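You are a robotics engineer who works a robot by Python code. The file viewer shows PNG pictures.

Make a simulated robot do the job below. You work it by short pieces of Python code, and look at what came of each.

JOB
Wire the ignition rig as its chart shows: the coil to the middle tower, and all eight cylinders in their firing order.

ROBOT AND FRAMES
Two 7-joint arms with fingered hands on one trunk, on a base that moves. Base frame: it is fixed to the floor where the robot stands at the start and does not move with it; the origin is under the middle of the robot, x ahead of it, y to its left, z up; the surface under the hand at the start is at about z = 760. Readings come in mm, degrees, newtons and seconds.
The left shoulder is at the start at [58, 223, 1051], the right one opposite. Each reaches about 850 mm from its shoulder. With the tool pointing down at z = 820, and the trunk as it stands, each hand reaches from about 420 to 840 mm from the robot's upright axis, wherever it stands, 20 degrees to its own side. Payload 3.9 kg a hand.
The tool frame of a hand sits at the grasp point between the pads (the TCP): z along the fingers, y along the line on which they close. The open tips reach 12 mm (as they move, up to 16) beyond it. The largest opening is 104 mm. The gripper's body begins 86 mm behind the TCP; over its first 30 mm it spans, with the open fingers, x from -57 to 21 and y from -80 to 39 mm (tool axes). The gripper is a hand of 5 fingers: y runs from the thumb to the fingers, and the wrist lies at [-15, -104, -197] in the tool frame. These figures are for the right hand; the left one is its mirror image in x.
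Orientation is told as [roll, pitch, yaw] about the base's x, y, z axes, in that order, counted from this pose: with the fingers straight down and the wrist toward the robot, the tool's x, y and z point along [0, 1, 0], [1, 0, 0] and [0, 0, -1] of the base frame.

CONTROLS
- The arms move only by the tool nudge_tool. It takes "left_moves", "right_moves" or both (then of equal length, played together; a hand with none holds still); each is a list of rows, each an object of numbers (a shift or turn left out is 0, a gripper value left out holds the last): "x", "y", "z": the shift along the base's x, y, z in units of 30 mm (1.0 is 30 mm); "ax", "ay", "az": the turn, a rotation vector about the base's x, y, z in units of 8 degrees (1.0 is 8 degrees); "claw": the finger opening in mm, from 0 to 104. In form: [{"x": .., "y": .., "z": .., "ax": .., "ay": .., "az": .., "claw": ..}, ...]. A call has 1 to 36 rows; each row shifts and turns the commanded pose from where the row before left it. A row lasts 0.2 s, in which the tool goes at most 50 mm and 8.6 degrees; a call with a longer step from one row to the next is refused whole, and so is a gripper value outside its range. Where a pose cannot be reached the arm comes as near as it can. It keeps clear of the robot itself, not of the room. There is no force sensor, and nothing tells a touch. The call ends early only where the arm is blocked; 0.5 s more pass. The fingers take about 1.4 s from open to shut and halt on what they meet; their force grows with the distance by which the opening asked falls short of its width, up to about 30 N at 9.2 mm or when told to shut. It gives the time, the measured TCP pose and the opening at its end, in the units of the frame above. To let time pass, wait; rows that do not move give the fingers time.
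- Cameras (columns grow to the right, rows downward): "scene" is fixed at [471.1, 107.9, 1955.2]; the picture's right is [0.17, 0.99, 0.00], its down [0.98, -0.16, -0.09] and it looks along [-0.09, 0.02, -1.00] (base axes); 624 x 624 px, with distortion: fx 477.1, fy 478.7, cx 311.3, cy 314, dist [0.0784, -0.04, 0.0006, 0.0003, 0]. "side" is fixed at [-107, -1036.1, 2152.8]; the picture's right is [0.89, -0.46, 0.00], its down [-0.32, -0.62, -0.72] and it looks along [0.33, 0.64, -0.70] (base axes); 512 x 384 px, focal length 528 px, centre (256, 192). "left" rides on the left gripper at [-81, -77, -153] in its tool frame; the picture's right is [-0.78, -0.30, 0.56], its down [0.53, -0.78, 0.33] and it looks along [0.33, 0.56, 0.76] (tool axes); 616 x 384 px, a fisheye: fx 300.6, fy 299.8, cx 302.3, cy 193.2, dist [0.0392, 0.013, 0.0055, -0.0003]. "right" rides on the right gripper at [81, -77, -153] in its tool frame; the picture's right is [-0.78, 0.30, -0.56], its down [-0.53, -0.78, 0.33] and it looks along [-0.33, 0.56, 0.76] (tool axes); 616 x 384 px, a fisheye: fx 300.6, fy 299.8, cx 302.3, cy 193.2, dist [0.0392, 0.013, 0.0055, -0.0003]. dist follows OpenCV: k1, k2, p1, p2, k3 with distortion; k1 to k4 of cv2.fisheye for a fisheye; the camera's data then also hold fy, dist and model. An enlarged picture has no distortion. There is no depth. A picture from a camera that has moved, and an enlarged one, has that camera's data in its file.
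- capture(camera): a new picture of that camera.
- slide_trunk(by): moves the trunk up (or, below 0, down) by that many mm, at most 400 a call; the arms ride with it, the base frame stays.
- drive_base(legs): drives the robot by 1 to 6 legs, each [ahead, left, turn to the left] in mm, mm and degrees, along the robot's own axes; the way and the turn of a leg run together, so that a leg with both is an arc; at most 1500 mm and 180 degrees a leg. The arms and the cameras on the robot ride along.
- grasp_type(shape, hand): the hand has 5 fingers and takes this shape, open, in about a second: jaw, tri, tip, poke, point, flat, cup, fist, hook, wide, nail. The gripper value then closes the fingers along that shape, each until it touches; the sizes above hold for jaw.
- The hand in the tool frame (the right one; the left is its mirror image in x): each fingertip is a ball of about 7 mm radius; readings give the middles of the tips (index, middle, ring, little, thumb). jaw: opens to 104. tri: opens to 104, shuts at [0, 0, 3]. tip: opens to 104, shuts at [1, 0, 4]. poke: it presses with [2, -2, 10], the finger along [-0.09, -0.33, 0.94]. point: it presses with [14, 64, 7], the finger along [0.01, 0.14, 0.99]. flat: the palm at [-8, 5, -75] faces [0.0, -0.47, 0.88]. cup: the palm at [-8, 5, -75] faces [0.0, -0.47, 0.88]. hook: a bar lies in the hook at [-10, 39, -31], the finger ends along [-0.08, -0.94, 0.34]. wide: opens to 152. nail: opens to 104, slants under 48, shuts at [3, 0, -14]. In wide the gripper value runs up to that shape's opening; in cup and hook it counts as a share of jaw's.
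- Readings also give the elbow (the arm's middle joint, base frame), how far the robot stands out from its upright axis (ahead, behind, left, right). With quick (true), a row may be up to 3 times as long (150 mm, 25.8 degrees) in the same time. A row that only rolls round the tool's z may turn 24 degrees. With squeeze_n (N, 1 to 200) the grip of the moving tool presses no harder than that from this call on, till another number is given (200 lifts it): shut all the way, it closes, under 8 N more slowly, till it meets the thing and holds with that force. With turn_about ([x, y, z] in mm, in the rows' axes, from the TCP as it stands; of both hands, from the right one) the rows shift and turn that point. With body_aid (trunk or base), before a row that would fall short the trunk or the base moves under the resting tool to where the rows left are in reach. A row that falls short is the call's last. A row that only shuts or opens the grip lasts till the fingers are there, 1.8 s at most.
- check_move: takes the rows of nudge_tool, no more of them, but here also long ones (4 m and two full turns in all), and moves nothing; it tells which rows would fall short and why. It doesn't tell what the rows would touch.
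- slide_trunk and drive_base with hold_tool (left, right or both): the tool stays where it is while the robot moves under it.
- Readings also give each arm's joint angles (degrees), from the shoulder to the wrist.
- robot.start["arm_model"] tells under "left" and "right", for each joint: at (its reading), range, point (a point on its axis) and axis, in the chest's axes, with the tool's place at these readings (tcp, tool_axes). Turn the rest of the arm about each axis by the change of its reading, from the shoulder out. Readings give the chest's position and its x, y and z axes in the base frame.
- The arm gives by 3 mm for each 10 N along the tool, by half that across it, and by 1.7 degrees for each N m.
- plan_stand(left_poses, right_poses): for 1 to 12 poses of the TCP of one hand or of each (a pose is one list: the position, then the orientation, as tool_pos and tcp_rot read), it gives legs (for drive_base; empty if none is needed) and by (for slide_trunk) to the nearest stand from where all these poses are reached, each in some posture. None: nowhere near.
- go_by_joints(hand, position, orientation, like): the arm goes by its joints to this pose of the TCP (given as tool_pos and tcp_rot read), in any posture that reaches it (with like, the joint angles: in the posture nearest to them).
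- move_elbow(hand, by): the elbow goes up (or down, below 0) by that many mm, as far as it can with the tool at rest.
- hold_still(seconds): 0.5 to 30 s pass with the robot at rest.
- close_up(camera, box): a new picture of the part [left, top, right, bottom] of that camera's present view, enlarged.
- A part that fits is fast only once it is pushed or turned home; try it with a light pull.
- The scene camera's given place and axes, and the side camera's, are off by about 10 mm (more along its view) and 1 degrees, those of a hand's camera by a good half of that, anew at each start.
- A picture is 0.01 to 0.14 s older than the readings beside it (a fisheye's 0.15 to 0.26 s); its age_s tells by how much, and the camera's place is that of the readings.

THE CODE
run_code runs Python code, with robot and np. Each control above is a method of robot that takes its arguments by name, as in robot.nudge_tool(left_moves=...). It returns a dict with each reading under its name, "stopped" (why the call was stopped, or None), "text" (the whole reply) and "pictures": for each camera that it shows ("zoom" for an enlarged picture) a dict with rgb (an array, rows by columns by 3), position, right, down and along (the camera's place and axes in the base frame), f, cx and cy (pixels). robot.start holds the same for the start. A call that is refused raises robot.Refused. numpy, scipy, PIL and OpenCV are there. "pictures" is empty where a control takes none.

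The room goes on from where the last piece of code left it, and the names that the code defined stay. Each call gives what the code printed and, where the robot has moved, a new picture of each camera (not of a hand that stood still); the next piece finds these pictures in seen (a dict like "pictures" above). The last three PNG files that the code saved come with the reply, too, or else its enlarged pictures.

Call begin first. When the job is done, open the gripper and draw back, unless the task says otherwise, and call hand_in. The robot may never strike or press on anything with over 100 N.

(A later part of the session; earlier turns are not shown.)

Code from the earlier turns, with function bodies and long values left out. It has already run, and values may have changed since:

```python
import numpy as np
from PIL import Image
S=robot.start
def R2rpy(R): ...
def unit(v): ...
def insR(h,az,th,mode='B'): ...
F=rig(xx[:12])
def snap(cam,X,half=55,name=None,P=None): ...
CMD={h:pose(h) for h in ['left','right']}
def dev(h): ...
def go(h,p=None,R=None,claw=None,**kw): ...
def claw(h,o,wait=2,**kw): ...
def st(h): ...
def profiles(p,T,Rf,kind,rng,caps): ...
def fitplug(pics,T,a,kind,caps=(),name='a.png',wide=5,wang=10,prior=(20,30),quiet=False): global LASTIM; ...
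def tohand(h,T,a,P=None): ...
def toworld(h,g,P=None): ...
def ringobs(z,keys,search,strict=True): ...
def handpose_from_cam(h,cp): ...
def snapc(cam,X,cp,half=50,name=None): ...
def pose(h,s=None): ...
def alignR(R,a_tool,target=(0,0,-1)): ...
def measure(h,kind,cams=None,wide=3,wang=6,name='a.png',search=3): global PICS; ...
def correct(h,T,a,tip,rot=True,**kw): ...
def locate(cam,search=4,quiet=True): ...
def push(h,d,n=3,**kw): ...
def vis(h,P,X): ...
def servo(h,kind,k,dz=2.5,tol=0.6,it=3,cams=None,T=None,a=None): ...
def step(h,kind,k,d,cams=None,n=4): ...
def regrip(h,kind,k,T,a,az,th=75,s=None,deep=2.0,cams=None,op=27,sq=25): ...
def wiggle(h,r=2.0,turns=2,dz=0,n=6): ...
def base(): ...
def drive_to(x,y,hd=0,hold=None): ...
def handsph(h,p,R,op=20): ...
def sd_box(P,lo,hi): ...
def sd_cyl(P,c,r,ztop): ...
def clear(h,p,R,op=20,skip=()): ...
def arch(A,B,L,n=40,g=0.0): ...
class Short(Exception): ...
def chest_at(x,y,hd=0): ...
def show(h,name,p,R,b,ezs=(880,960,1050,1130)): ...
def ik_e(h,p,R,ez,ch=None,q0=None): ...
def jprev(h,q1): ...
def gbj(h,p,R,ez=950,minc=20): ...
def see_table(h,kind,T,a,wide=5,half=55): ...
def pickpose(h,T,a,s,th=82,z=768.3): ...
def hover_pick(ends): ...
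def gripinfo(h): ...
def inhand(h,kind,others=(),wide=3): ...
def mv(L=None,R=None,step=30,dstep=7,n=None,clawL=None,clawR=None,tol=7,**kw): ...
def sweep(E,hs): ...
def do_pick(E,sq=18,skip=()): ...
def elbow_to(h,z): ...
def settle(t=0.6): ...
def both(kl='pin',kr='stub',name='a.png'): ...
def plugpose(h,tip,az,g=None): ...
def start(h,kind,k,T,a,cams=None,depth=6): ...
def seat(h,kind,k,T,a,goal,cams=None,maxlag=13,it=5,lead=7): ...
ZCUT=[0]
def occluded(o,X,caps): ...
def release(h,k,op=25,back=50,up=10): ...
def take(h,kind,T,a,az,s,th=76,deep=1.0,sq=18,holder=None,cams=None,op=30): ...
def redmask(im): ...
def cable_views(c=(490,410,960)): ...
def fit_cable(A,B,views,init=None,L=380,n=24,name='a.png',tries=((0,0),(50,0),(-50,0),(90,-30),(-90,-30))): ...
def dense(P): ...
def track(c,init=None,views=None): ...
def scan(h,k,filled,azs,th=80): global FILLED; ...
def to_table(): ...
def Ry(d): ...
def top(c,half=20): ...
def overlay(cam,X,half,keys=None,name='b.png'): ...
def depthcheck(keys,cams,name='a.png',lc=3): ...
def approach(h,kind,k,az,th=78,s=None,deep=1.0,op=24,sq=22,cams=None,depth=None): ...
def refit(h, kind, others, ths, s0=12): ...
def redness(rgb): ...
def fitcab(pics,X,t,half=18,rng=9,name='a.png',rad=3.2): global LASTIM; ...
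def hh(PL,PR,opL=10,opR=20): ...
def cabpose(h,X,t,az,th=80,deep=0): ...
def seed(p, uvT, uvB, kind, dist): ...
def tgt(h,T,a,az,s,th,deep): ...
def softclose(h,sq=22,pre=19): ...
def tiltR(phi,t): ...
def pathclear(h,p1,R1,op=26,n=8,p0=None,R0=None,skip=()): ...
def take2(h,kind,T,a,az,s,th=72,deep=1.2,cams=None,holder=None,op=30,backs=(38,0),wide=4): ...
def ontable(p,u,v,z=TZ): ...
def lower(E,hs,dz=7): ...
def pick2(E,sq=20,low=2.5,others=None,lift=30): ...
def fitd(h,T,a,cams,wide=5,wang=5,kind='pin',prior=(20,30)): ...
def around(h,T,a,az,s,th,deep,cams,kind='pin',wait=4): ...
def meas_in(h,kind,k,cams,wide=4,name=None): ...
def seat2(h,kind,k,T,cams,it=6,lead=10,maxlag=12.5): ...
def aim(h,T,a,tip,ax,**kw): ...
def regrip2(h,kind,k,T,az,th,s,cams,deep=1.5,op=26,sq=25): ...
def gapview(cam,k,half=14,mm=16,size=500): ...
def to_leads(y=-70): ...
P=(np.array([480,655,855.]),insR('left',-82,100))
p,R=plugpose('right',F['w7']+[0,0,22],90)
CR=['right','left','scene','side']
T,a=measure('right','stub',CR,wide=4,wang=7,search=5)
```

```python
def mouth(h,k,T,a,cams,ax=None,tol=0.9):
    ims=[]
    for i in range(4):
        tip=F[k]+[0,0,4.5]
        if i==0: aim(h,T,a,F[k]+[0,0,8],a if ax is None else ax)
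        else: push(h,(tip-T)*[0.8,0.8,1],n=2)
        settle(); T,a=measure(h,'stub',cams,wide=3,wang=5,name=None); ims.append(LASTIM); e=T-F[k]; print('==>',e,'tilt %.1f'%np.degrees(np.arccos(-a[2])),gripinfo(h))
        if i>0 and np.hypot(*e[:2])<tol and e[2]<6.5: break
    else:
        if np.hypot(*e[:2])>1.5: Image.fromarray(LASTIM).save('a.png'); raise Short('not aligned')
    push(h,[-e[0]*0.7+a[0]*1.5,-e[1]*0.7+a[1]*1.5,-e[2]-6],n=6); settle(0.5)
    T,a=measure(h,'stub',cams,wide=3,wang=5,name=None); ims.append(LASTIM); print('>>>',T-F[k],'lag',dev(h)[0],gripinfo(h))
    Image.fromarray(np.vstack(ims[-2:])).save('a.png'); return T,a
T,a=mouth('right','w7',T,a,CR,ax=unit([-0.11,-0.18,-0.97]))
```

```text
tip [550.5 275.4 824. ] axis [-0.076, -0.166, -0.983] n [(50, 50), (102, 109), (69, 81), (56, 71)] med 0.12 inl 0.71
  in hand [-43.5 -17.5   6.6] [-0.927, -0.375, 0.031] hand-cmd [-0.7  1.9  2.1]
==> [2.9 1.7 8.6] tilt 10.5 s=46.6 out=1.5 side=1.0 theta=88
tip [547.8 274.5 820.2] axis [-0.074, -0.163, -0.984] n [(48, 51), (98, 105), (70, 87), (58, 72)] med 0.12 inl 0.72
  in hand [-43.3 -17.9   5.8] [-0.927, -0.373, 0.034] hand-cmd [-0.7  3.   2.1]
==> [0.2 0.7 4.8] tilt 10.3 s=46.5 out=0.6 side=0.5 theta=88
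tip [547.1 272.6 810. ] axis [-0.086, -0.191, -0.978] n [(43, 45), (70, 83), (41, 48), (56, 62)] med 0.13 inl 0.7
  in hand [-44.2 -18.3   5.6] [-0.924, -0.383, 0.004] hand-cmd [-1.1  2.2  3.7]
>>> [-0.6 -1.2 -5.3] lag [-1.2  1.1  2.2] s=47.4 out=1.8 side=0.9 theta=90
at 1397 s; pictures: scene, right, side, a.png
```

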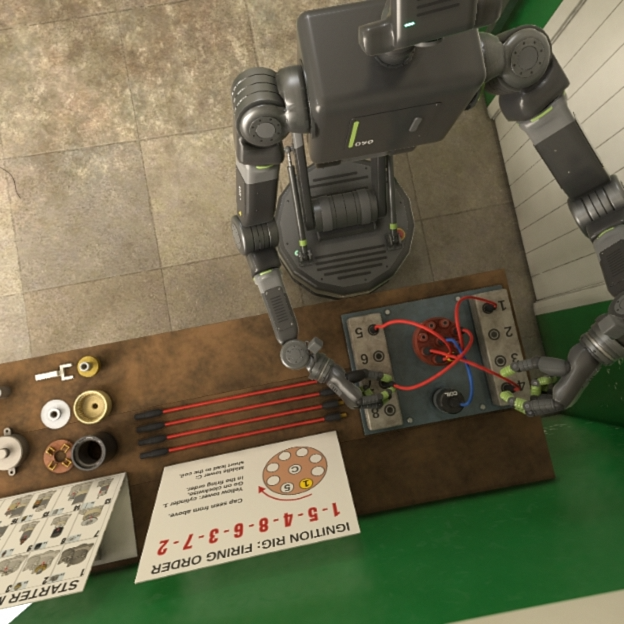

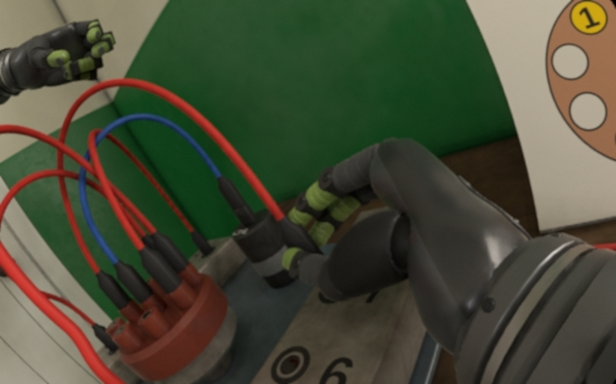

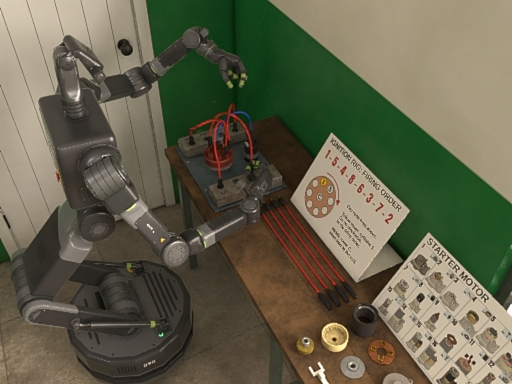

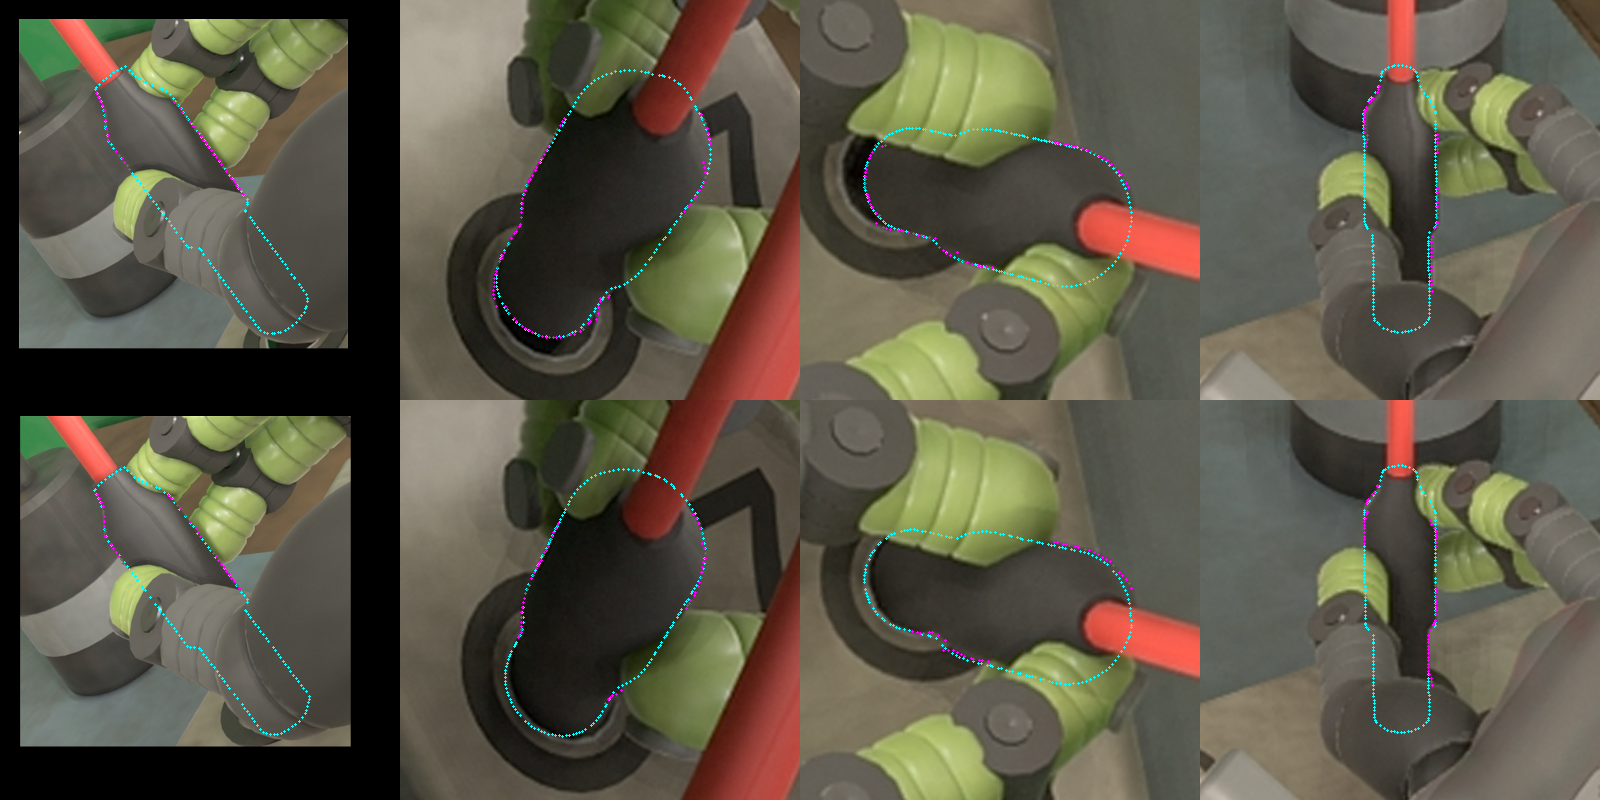

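```python
import inspect
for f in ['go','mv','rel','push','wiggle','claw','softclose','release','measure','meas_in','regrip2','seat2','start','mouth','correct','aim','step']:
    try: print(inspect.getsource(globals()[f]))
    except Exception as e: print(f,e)
st()
print(T,a)
snap('right'); 
from PIL import Image
Image.fromarray(robot.capture(camera='right')['pictures']['right']['rgb']).save('r.png')
```

```text
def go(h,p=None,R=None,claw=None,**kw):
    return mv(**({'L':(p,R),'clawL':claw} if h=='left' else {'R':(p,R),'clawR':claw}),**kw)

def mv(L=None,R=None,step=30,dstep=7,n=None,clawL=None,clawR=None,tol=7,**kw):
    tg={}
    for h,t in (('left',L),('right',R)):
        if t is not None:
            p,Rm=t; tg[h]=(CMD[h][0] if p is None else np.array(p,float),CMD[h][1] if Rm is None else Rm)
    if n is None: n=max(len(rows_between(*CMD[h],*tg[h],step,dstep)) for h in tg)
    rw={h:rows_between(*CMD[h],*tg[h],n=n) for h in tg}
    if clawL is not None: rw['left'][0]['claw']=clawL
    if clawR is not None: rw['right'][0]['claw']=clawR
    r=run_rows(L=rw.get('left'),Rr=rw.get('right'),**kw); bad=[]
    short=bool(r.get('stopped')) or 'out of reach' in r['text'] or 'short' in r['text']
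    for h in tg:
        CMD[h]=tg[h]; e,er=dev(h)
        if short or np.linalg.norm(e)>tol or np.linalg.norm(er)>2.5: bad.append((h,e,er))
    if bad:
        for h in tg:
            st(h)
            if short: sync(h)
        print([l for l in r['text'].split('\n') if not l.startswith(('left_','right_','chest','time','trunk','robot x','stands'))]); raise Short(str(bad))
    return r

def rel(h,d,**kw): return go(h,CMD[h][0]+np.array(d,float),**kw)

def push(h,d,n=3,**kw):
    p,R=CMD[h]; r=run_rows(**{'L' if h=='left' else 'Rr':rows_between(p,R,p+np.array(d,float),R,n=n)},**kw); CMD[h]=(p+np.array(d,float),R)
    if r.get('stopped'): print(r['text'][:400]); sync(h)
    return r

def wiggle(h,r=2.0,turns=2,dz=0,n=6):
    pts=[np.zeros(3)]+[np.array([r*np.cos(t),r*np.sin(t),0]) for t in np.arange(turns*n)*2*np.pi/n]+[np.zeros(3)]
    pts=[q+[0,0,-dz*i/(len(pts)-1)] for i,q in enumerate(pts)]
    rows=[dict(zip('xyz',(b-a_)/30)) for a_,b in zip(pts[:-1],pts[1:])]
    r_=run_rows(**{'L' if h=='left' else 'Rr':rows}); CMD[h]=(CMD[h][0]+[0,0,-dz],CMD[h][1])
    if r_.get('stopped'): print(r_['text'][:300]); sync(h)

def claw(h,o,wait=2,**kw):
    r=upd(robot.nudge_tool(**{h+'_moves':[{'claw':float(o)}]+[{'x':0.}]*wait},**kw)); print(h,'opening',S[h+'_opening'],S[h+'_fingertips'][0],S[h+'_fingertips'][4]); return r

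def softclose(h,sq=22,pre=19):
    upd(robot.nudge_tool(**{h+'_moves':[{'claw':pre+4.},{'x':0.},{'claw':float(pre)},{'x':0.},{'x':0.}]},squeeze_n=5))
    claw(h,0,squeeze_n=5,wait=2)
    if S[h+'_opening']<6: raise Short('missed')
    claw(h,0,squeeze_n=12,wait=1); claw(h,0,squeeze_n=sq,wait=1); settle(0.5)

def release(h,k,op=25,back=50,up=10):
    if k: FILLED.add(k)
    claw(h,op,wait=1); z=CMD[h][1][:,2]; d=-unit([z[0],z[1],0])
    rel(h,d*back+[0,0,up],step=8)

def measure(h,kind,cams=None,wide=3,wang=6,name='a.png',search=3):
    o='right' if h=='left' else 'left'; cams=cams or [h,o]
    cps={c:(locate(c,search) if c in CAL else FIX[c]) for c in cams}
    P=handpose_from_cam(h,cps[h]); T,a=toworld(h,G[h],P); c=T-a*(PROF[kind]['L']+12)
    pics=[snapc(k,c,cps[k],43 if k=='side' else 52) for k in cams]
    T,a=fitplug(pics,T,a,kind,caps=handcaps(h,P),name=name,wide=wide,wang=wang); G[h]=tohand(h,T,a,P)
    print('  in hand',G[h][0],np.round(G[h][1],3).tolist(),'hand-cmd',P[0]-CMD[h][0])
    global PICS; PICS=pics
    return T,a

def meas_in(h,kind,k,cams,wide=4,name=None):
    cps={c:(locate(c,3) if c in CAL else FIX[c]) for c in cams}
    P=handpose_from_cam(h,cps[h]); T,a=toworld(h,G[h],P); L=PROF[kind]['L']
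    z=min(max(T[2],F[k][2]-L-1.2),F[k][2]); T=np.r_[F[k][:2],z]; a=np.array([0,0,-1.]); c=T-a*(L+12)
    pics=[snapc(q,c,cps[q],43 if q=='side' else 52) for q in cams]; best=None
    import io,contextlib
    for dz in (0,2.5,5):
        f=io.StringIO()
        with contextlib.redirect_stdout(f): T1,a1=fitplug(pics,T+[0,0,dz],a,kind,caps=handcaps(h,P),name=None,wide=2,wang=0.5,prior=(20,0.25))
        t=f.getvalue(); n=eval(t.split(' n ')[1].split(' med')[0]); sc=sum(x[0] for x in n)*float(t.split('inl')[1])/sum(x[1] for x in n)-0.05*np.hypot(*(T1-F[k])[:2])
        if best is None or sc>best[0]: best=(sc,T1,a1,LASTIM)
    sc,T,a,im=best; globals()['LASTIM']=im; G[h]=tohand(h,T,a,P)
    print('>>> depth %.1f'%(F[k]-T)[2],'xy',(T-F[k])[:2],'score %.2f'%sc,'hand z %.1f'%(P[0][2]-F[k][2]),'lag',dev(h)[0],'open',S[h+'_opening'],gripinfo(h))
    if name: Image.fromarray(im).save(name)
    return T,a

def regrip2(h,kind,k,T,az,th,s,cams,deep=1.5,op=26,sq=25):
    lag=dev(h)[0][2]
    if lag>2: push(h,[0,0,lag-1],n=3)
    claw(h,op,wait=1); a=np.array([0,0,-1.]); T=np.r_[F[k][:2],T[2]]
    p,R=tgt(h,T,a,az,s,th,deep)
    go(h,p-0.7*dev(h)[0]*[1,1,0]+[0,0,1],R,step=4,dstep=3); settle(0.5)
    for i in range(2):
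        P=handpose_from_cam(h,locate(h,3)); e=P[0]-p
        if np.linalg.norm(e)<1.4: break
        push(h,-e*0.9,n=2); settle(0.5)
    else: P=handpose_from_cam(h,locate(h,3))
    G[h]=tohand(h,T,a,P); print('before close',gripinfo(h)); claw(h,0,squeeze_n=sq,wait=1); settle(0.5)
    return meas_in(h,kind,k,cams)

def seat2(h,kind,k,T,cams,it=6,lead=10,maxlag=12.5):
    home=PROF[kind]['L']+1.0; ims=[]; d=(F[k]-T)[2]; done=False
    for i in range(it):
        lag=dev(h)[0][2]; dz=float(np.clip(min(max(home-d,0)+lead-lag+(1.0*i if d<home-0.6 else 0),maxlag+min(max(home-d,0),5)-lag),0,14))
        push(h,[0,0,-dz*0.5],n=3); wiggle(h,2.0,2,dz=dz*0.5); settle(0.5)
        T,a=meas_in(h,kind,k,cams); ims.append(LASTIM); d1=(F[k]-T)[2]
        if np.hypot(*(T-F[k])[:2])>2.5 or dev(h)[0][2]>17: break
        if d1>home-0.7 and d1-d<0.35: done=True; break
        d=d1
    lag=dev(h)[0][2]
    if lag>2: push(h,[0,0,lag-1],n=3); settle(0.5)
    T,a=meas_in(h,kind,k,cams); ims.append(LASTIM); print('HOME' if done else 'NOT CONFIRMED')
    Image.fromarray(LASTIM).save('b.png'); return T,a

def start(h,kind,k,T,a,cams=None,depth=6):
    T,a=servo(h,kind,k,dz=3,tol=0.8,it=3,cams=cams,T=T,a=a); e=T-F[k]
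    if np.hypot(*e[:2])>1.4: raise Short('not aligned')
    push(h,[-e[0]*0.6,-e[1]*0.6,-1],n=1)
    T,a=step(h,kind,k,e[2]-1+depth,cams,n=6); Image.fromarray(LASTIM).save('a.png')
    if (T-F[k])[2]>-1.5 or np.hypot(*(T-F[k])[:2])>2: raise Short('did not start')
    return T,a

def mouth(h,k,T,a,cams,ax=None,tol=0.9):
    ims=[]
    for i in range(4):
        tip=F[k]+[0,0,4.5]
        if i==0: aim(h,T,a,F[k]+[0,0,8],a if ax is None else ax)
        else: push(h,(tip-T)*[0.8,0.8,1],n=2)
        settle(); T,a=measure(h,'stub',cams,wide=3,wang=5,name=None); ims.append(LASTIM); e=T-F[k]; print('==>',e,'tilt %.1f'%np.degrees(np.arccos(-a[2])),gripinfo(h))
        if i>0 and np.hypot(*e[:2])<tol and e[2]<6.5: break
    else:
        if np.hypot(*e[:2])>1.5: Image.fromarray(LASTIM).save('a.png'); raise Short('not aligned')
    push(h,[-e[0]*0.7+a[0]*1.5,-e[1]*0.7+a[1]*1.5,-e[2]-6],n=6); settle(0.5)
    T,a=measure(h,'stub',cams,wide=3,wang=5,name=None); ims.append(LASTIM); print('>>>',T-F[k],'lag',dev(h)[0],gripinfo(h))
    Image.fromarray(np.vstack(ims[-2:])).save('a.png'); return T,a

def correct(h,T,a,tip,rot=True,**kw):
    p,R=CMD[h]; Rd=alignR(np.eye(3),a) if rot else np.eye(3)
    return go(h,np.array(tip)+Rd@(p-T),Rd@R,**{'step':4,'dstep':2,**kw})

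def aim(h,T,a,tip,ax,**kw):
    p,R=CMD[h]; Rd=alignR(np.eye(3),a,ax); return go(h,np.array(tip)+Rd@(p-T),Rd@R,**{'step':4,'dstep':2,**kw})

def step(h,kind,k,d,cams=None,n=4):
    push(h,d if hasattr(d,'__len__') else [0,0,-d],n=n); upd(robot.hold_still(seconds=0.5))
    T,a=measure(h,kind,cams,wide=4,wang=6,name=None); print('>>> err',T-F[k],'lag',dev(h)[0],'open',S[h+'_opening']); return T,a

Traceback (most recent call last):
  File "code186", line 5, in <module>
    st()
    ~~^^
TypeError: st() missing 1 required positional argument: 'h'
at 1397 s; pictures: none, as the robot has not moved
```

```python
st('right'); st('left')
print(T-F['w7'],a)
T,a=measure('right','stub',CR,wide=3,wang=5,name='a.png'); print(T-F['w7'],a,gripinfo('right'))
```

```text
right cmd [551.9 274.3 854.2] [ 77.8 -17.4   0.4] dev [-1.2  1.1  2.2] [ 0.  -0.5 -0.3] open 8.7 tips [11.2, 13.6, 4.9] [2.7, -13.8, 2.9] q [23, 13, -13, 74, 107, -43, -21] elb [143, 41, 860]
left cmd [ 570.  440. 1115.] [-50.   0. -10.] dev [-2.4 -1.1  0.6] [-0.   0.   0.4] open 24.3 tips [-7.7, 18.5, 4.2] [-0.2, -20.6, 2.8] q [66, 33, -29, 88, 79, -75, 44] elb [277, 722, 1045]
[-0.6 -1.2 -5.3] [-0.1 -0.2 -1. ]
tip [547.1 272.7 810. ] axis [-0.087, -0.189, -0.978] n [(42, 46), (67, 83), (42, 48), (55, 62)] med 0.13 inl 0.66
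  in hand [-44.2 -18.3   5.6] [-0.923, -0.384, 0.005] hand-cmd [-1.1  2.2  3.7]
[-0.5 -1.1 -5.3] [-0.1 -0.2 -1. ] s=47.4 out=1.8 side=1.0 theta=90
at 1397 s; pictures: a.png
```

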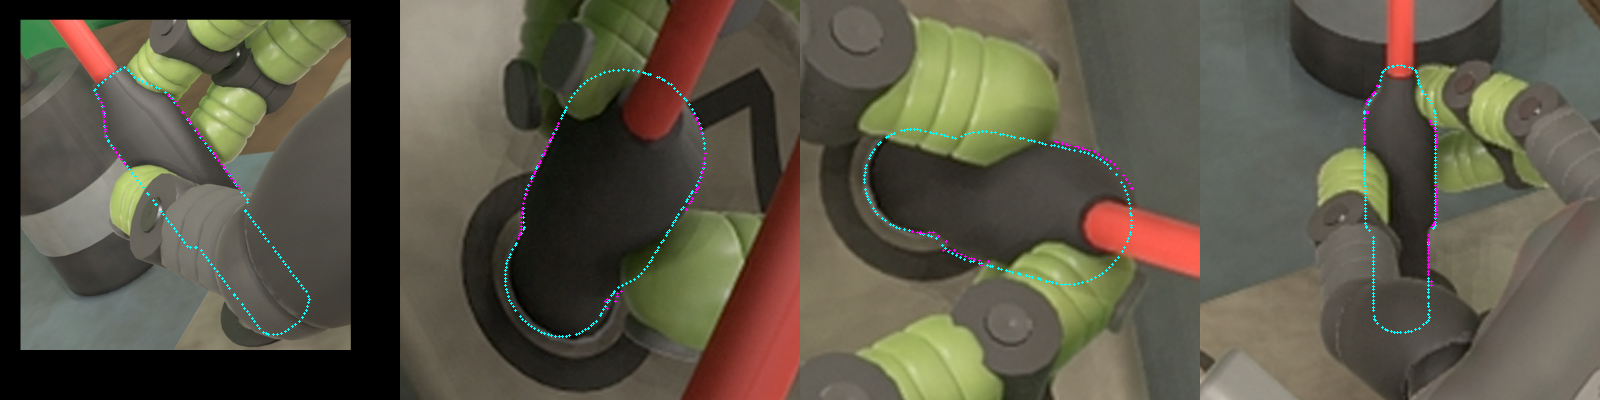

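```python
claw('right',0,squeeze_n=10,wait=1)
ims=[]
for i in range(2):
    d=np.array([a[0],a[1],0])*47*(0.5 if i==0 else 0.8)+[0,0,-2.5]
    push('right',d,n=4); settle(0.5)
    T,a=measure('right','stub',CR,wide=3,wang=6,name=None); ims.append(LASTIM)
    print('>>>',T-F['w7'],np.round(a,3).tolist(),gripinfo('right'),'lag',dev('right')[0],S['right_opening'])
Image.fromarray(np.vstack(ims)).save('a.png')
```

```text
right opening 10.1 [9.8, 14.0, 4.0] [2.0, -13.9, 3.6]
tip [546.7 271.3 806.8] axis [-0.04, -0.103, -0.994] n [(53, 57), (66, 72), (45, 68), (62, 66)] med 0.18 inl 0.58
  in hand [-44.1 -16.9   8.6] [-0.934, -0.345, 0.096] hand-cmd [-1.   2.4  3.1]
>>> [-0.9 -2.4 -8.5] [-0.04, -0.103, -0.994] s=47.1 out=0.5 side=0.4 theta=85 lag [-0.4  1.5  2.4] 8.7
tip [547.9 273.6 805.5] axis [-0.029, -0.026, -0.999] n [(51, 55), (63, 65), (37, 58), (68, 73)] med 0.15 inl 0.71
  in hand [-43.2 -15.4  13.7] [-0.926, -0.337, 0.172] hand-cmd [0.3 3.4 3.9]
>>> [ 0.3 -0.1 -9.9] [-0.029, -0.026, -0.999] s=46.5 out=2.1 side=1.3 theta=80 lag [0.9 2.9 3.7] 8.5
at 1402 s; pictures: scene, right, side, a.png
```

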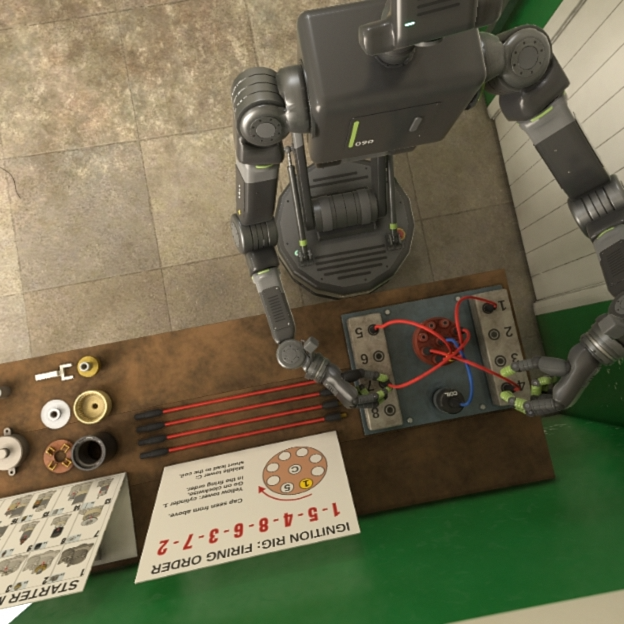

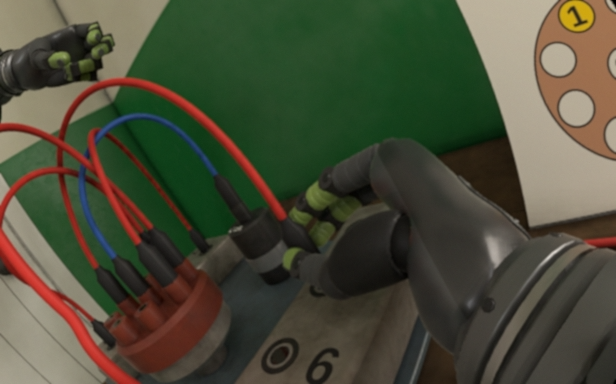

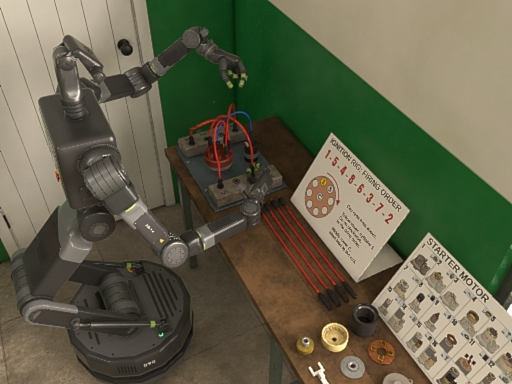

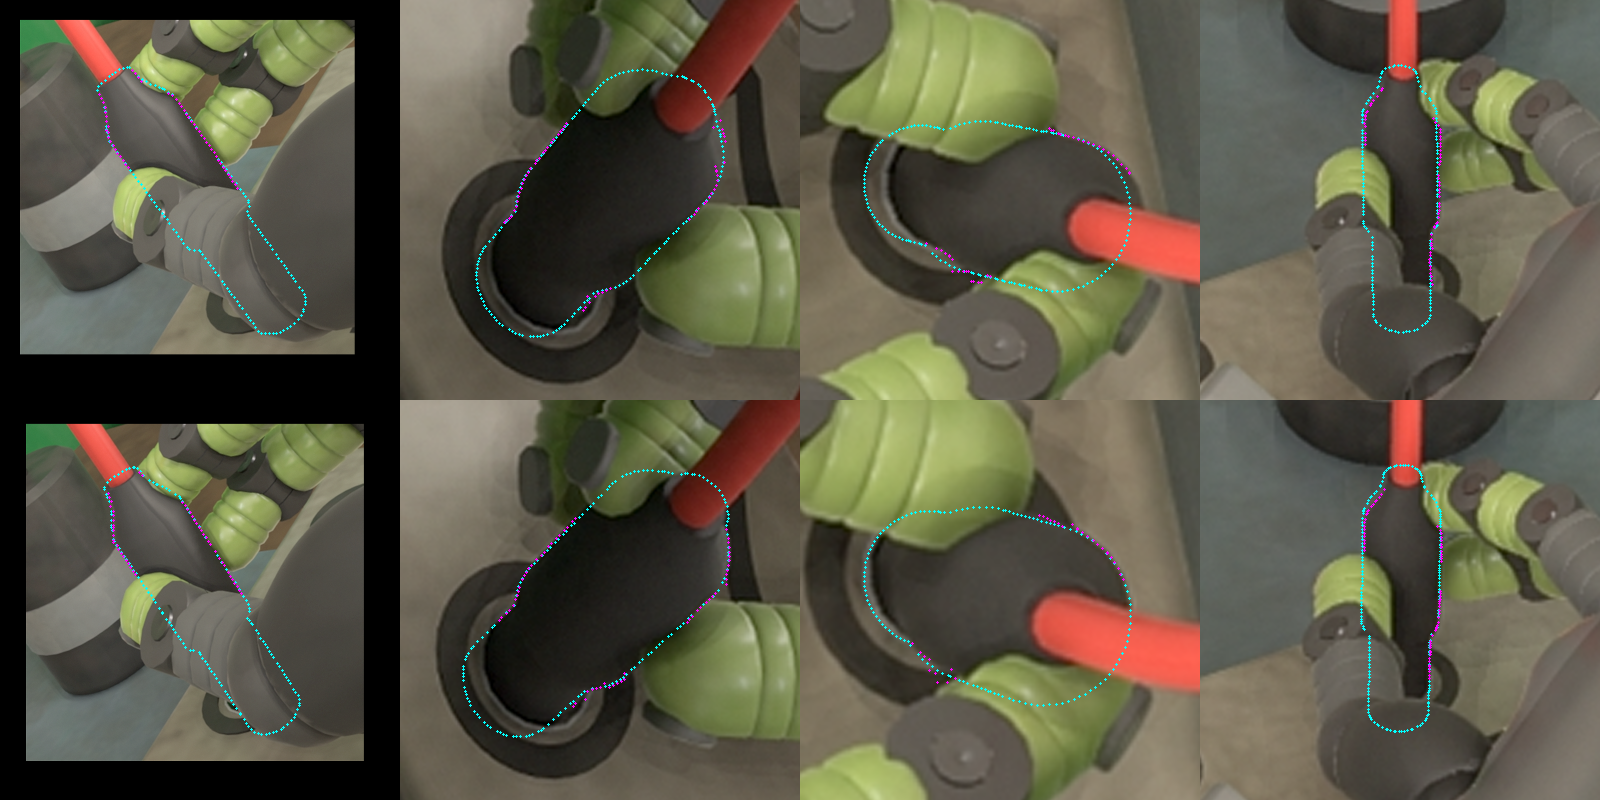

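```python
from scipy.spatial.transform import Rotation as Rot
p,R=CMD['right']
Rd=Rot.from_rotvec(np.radians(-7)*np.array([1,0,0])).as_matrix()
print(R[:,2],(Rd@R)[:,2])
go('right',p+[-0.8,0,-1],Rd@R,step=3,dstep=2); settle(0.5)
claw('right',0,squeeze_n=18,wait=1)
push('right',[0,0,-3],n=3); wiggle('right',1.5,2,dz=3); settle(0.5)
T,a=measure('right','stub',CR,wide=3,wang=6,name='a.png')
print('>>>',T-F['w7'],np.round(a,3).tolist(),gripinfo('right'),'lag',dev('right')[0],S['right_opening'])
```

```text
[ 0.1  1.  -0.2] [ 0.1  0.9 -0.3]
right opening 9.1 [10.0, 13.4, 5.2] [1.3, -11.9, 2.2]
tip [547.3 272.3 796.3] axis [-0.03, -0.052, -0.998] n [(32, 38), (72, 78), (34, 52), (49, 53)] med 0.19 inl 0.67
  in hand [-45.8 -15.4  21.3] [-0.906, -0.333, 0.261] hand-cmd [-0.5  1.2  6.7]
>>> [ -0.3  -1.5 -19.1] [-0.03, -0.052, -0.998] s=50.9 out=4.6 side=2.5 theta=75 lag [-0.4  0.6  6.2] 7.3
at 1409 s; pictures: scene, right, side, a.png
```

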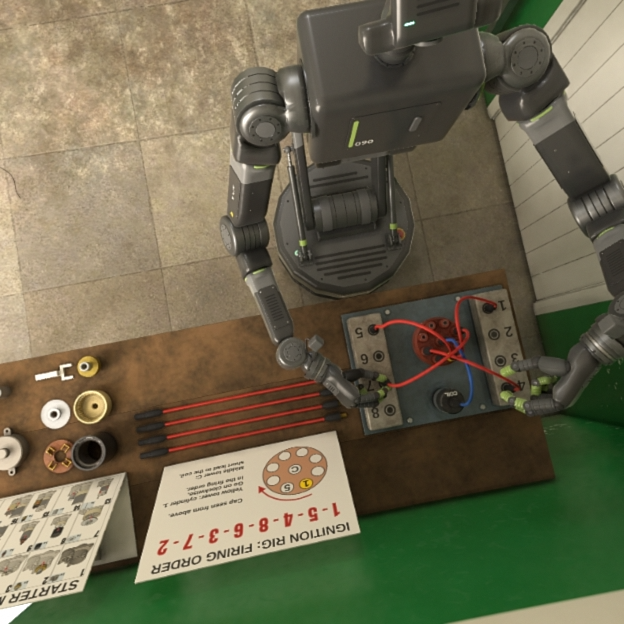

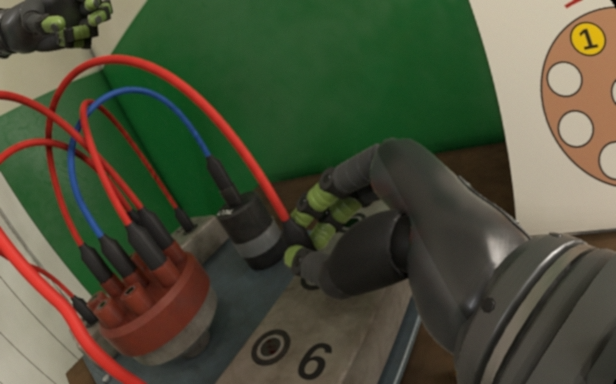

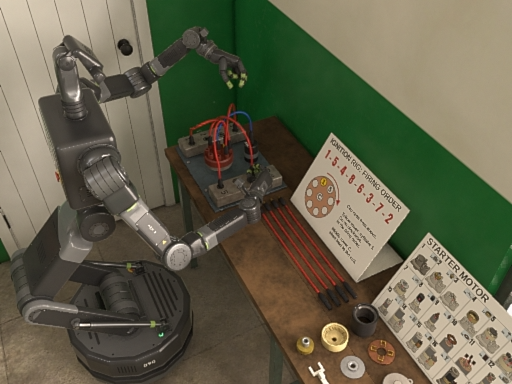

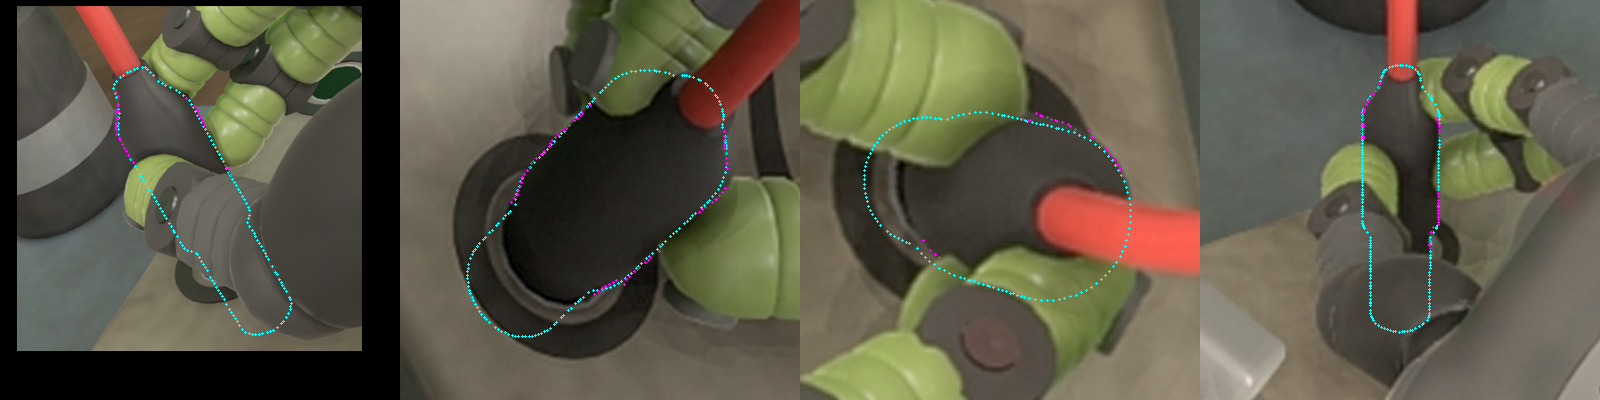

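```python
T,a=regrip2('right','stub','w7',T,90,68,49.5,CR,deep=1.5,sq=28)
T,a=seat2('right','stub','w7',T,CR,lead=10,maxlag=11.5)
```

```text
right opening 27.1 [7.6, 20.3, 4.2] [0.1, -21.3, 3.5]
before close s=50.1 out=-1.4 side=0.5 theta=68
right opening 12.2 [7.9, 12.7, 4.7] [0.6, -13.1, 0.9]
>>> depth 16.1 xy [-0.9 -0.6] score 0.39 hand z 32.5 lag [0.2 2.2 2.1] open 11.3 s=47.3 out=-1.9 side=-0.1 theta=68
>>> depth 19.3 xy [-0.1 -0.5] score 0.43 hand z 26.8 lag [-1.2 -0.5 11. ] open 11.0 s=44.8 out=0.2 side=0.2 theta=68
>>> depth 26.8 xy [-0.1  0.5] score 0.39 hand z 20.0 lag [-0.8 -0.2  8.9] open 11.2 s=45.5 out=-0.0 side=0.2 theta=68
>>> depth 27.4 xy [2.2 1.1] score 0.28 hand z 17.5 lag [-2.  -0.1 11.2] open 10.4 s=43.5 out=1.3 side=0.4 theta=67
>>> depth 27.6 xy [0.1 0.2] score 0.42 hand z 17.5 lag [-0.4  0.1 13. ] open 10.0 s=43.7 out=1.1 side=-0.1 theta=68
>>> depth 28.0 xy [ 0.2 -0.2] score 0.51 hand z 17.4 lag [-0.4 -0.1 13. ] open 10.0 s=44.0 out=1.4 side=0.1 theta=68
>>> depth 28.1 xy [0.4 0.1] score 0.50 hand z 17.3 lag [-0.3 -0.1 12.9] open 10.0 s=44.0 out=1.5 side=0.1 theta=68
>>> depth 28.4 xy [-0.2 -1.5] score 0.35 hand z 18.2 lag [ 0.  -1.5  1.9] open 9.6 s=45.2 out=1.0 side=-0.4 theta=69
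NOT CONFIRMED
at 1443 s; pictures: scene, right, side, b.png
```

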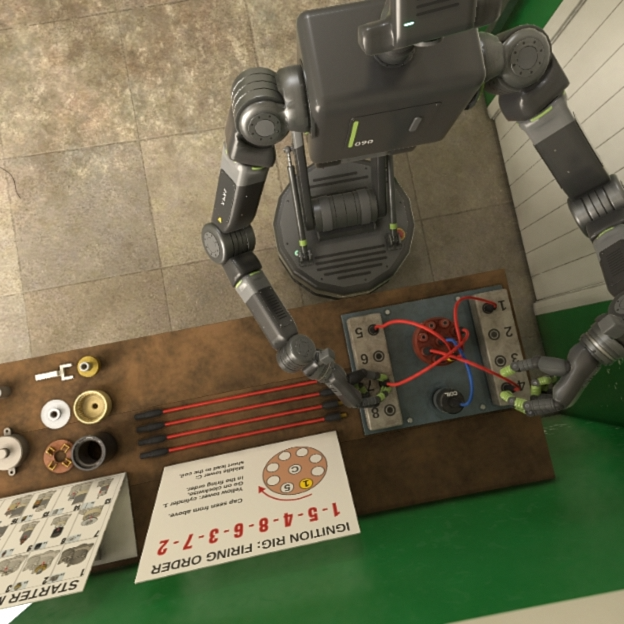

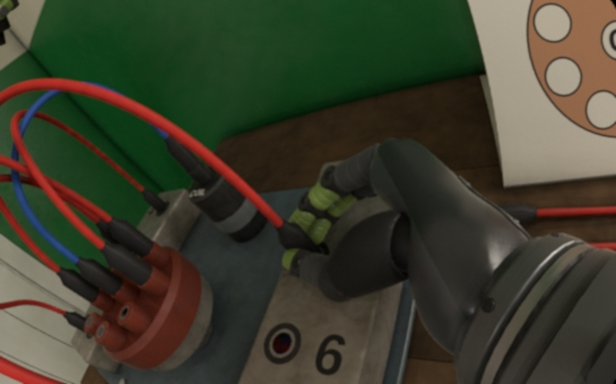

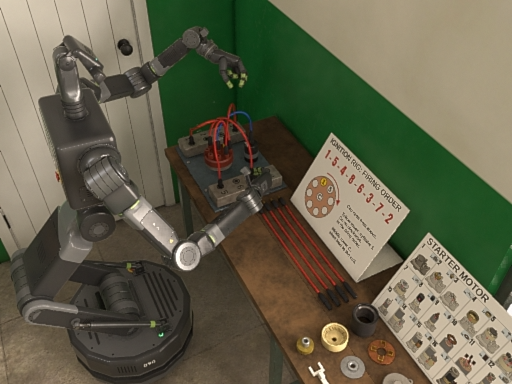

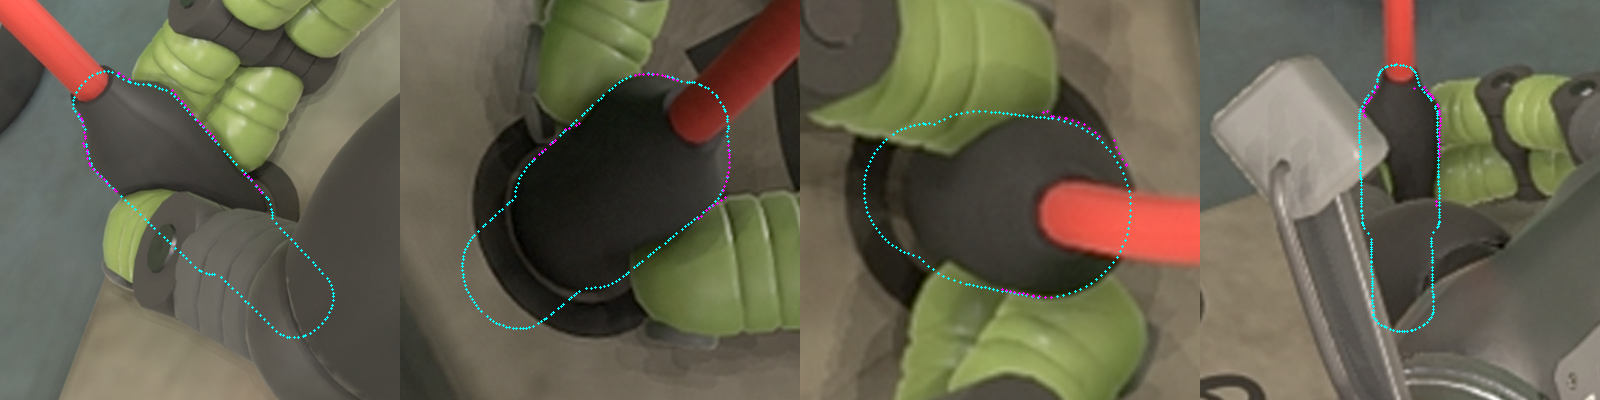

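```python
T,a=regrip2('right','stub','w7',T,90,68,51,CR,deep=1.0,sq=28)
T,a=seat2('right','stub','w7',T,CR,it=3,lead=10,maxlag=11.5)
```

```text
right opening 28.7 [8.3, 19.5, 4.7] [0.2, -21.0, 3.5]
before close s=50.1 out=-1.0 side=0.3 theta=68
right opening 12.4 [10.2, 11.5, 4.1] [-0.4, -13.5, 2.1]
>>> depth 26.5 xy [-0.8 -0.6] score 0.39 hand z 22.8 lag [-1.2  0.6  4.1] open 12.2 s=48.0 out=-1.5 side=-0.6 theta=68
>>> depth 28.9 xy [0.3 0.1] score 0.43 hand z 20.7 lag [0.1 0.8 9.7] open 11.4 s=48.3 out=0.3 side=0.6 theta=69
>>> depth 27.0 xy [1.4 1.2] score 0.37 hand z 20.9 lag [ 0.4  0.6 10. ] open 11.2 s=46.5 out=-1.0 side=-0.6 theta=65
>>> depth 27.8 xy [-0.1 -0.7] score 0.35 hand z 20.2 lag [-1.3 -1.1 12.6] open 11.3 s=46.6 out=-0.6 side=-0.4 theta=68
>>> depth 27.6 xy [-0.  -0.6] score 0.32 hand z 21.6 lag [-0.1  0.   2.5] open 11.2 s=47.8 out=-0.8 side=-0.3 theta=68
NOT CONFIRMED
at 1465 s; pictures: scene, right, side, b.png
```

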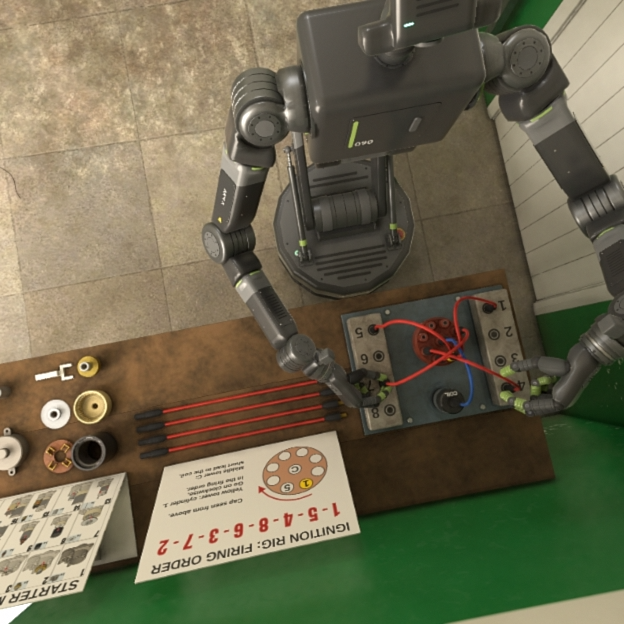

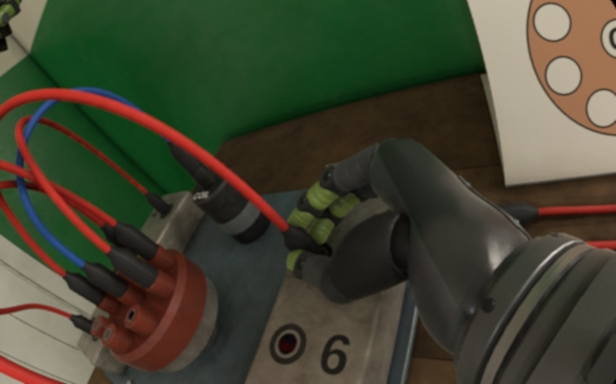

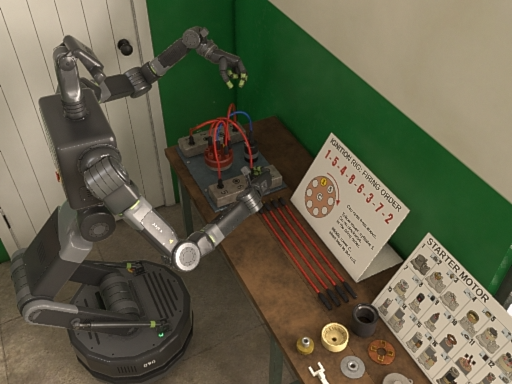

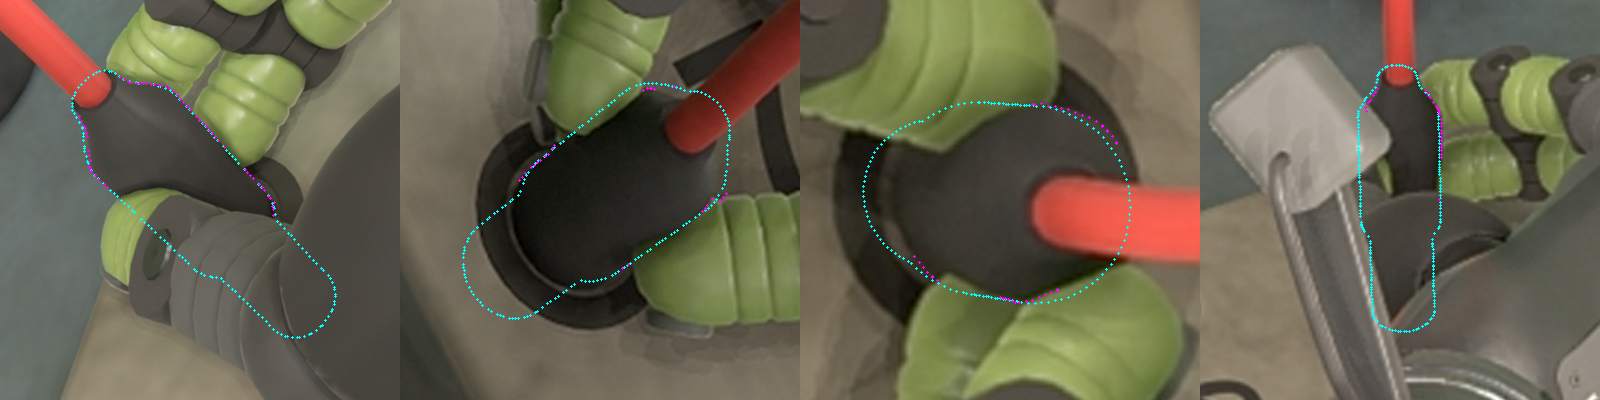

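```python
release('right','w7',op=26,back=55,up=15)
settle(0.5)
r=depthcheck(['w7','w5'],['right','left','side'])
```

```text
right opening 28.4 [9.2, 18.8, 4.2] [-0.4, -22.2, 1.9]
w7 [('right', 27.9, 'lat', 0.2, 'tilt', 3.3), ('left', 28.3, 'lat', 0.5, 'tilt', 1.2), ('side', 29.7, 'lat', 0.1, 'tilt', 0.4)]
w5 [('right', 28.4, 'lat', 0.0, 'tilt', 0.0), ('left', 28.5, 'lat', 0.6, 'tilt', 0.7), ('side', 29.8, 'lat', 0.1, 'tilt', 0.3)]
at 1469 s; pictures: scene, right, side, a.png
```

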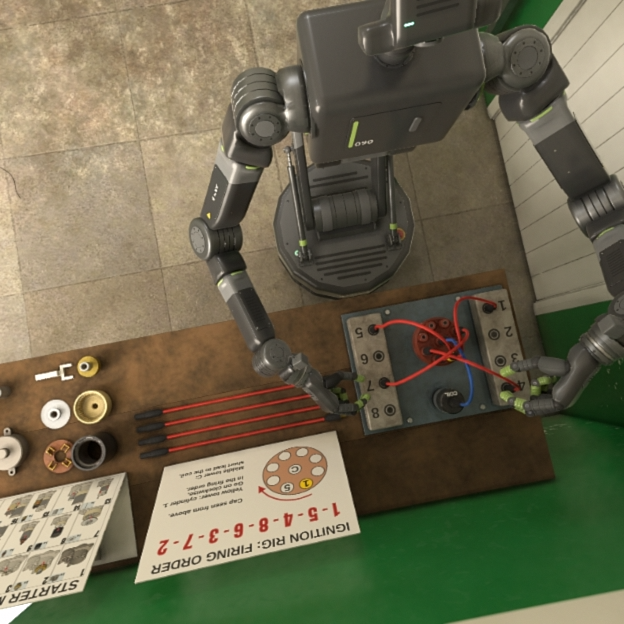

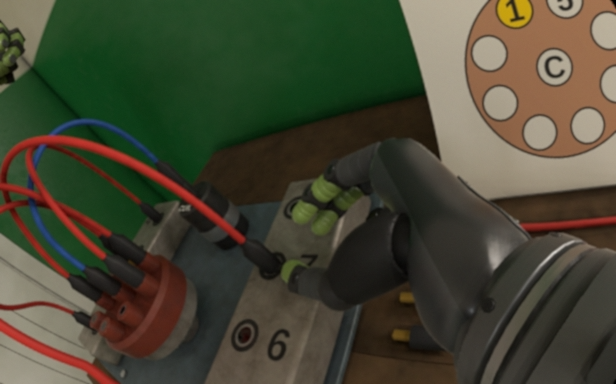

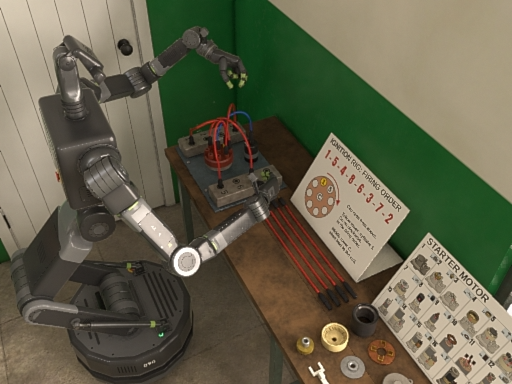

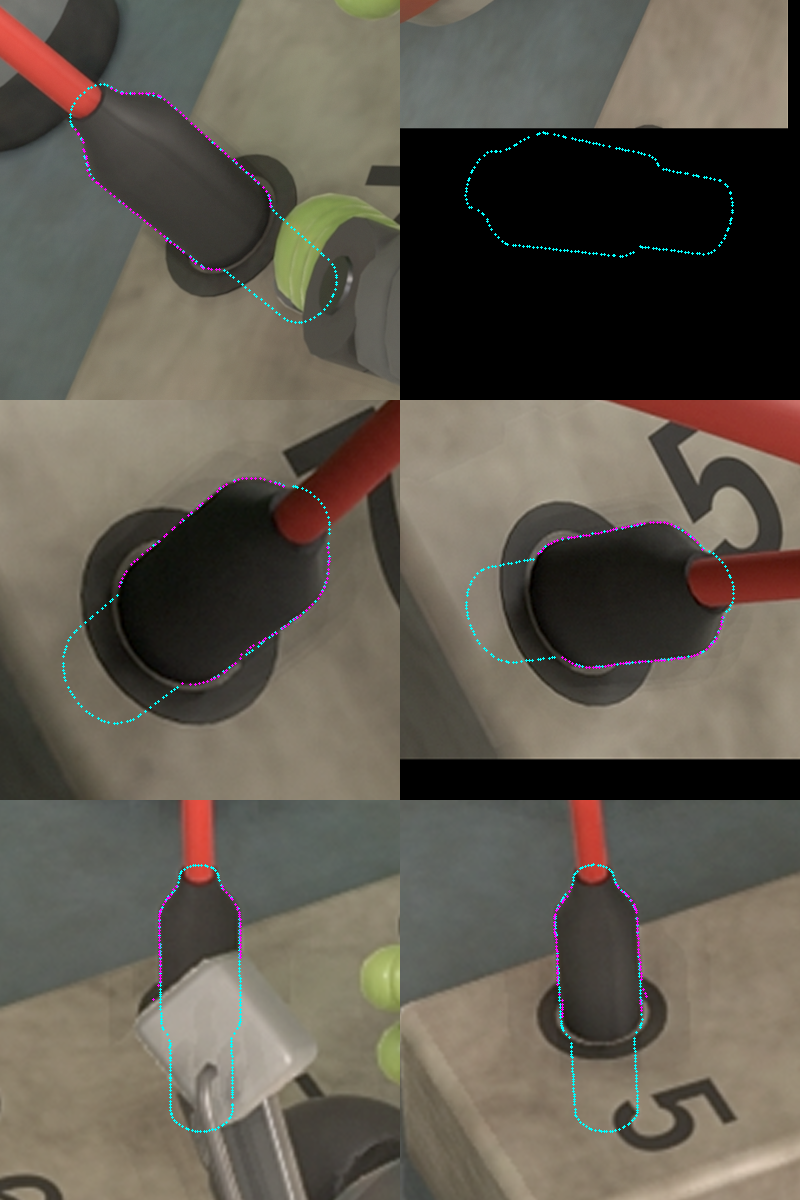

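```python
R1=insR('right',90,88)
for p in ([545,150,872],[417,150,872]): print(clear('right',p,R1,26))
print(pathclear('right',[545,150,872],R1))
go('right',[545,150,872],R1,step=12,dstep=4); settle(0.5)
i7=gapview('right','w7')
go('right',[417,150,872],R1,step=20); settle(0.5)
i5=gapview('right','w5')
Image.fromarray(np.hstack([i7,i5])).save('a.png'); st('right')
```

```text
[('table', 56.1), ('headR', 80.8), ('w7', 105.1), ('chart', 105.8)]
[('table', 56.1), ('headR', 80.8), ('w5', 104.7), ('cab5', 110.6)]
('headR', 19.1)
w7 elev 27 dist 331
w5 elev 27 dist 331
right cmd [417. 150. 872.] [88.  0.  0.] dev [-0.8  1.5  3.2] [-0.2 -0.3 -0.4] open 28.4 tips [9.4, 20.5, 4.0] [-0.4, -22.2, 1.9] q [-3, 32, -1, 99, 118, -47, 2] elb [8, -65, 879]
at 1474 s; pictures: scene, right, side, a.png
```

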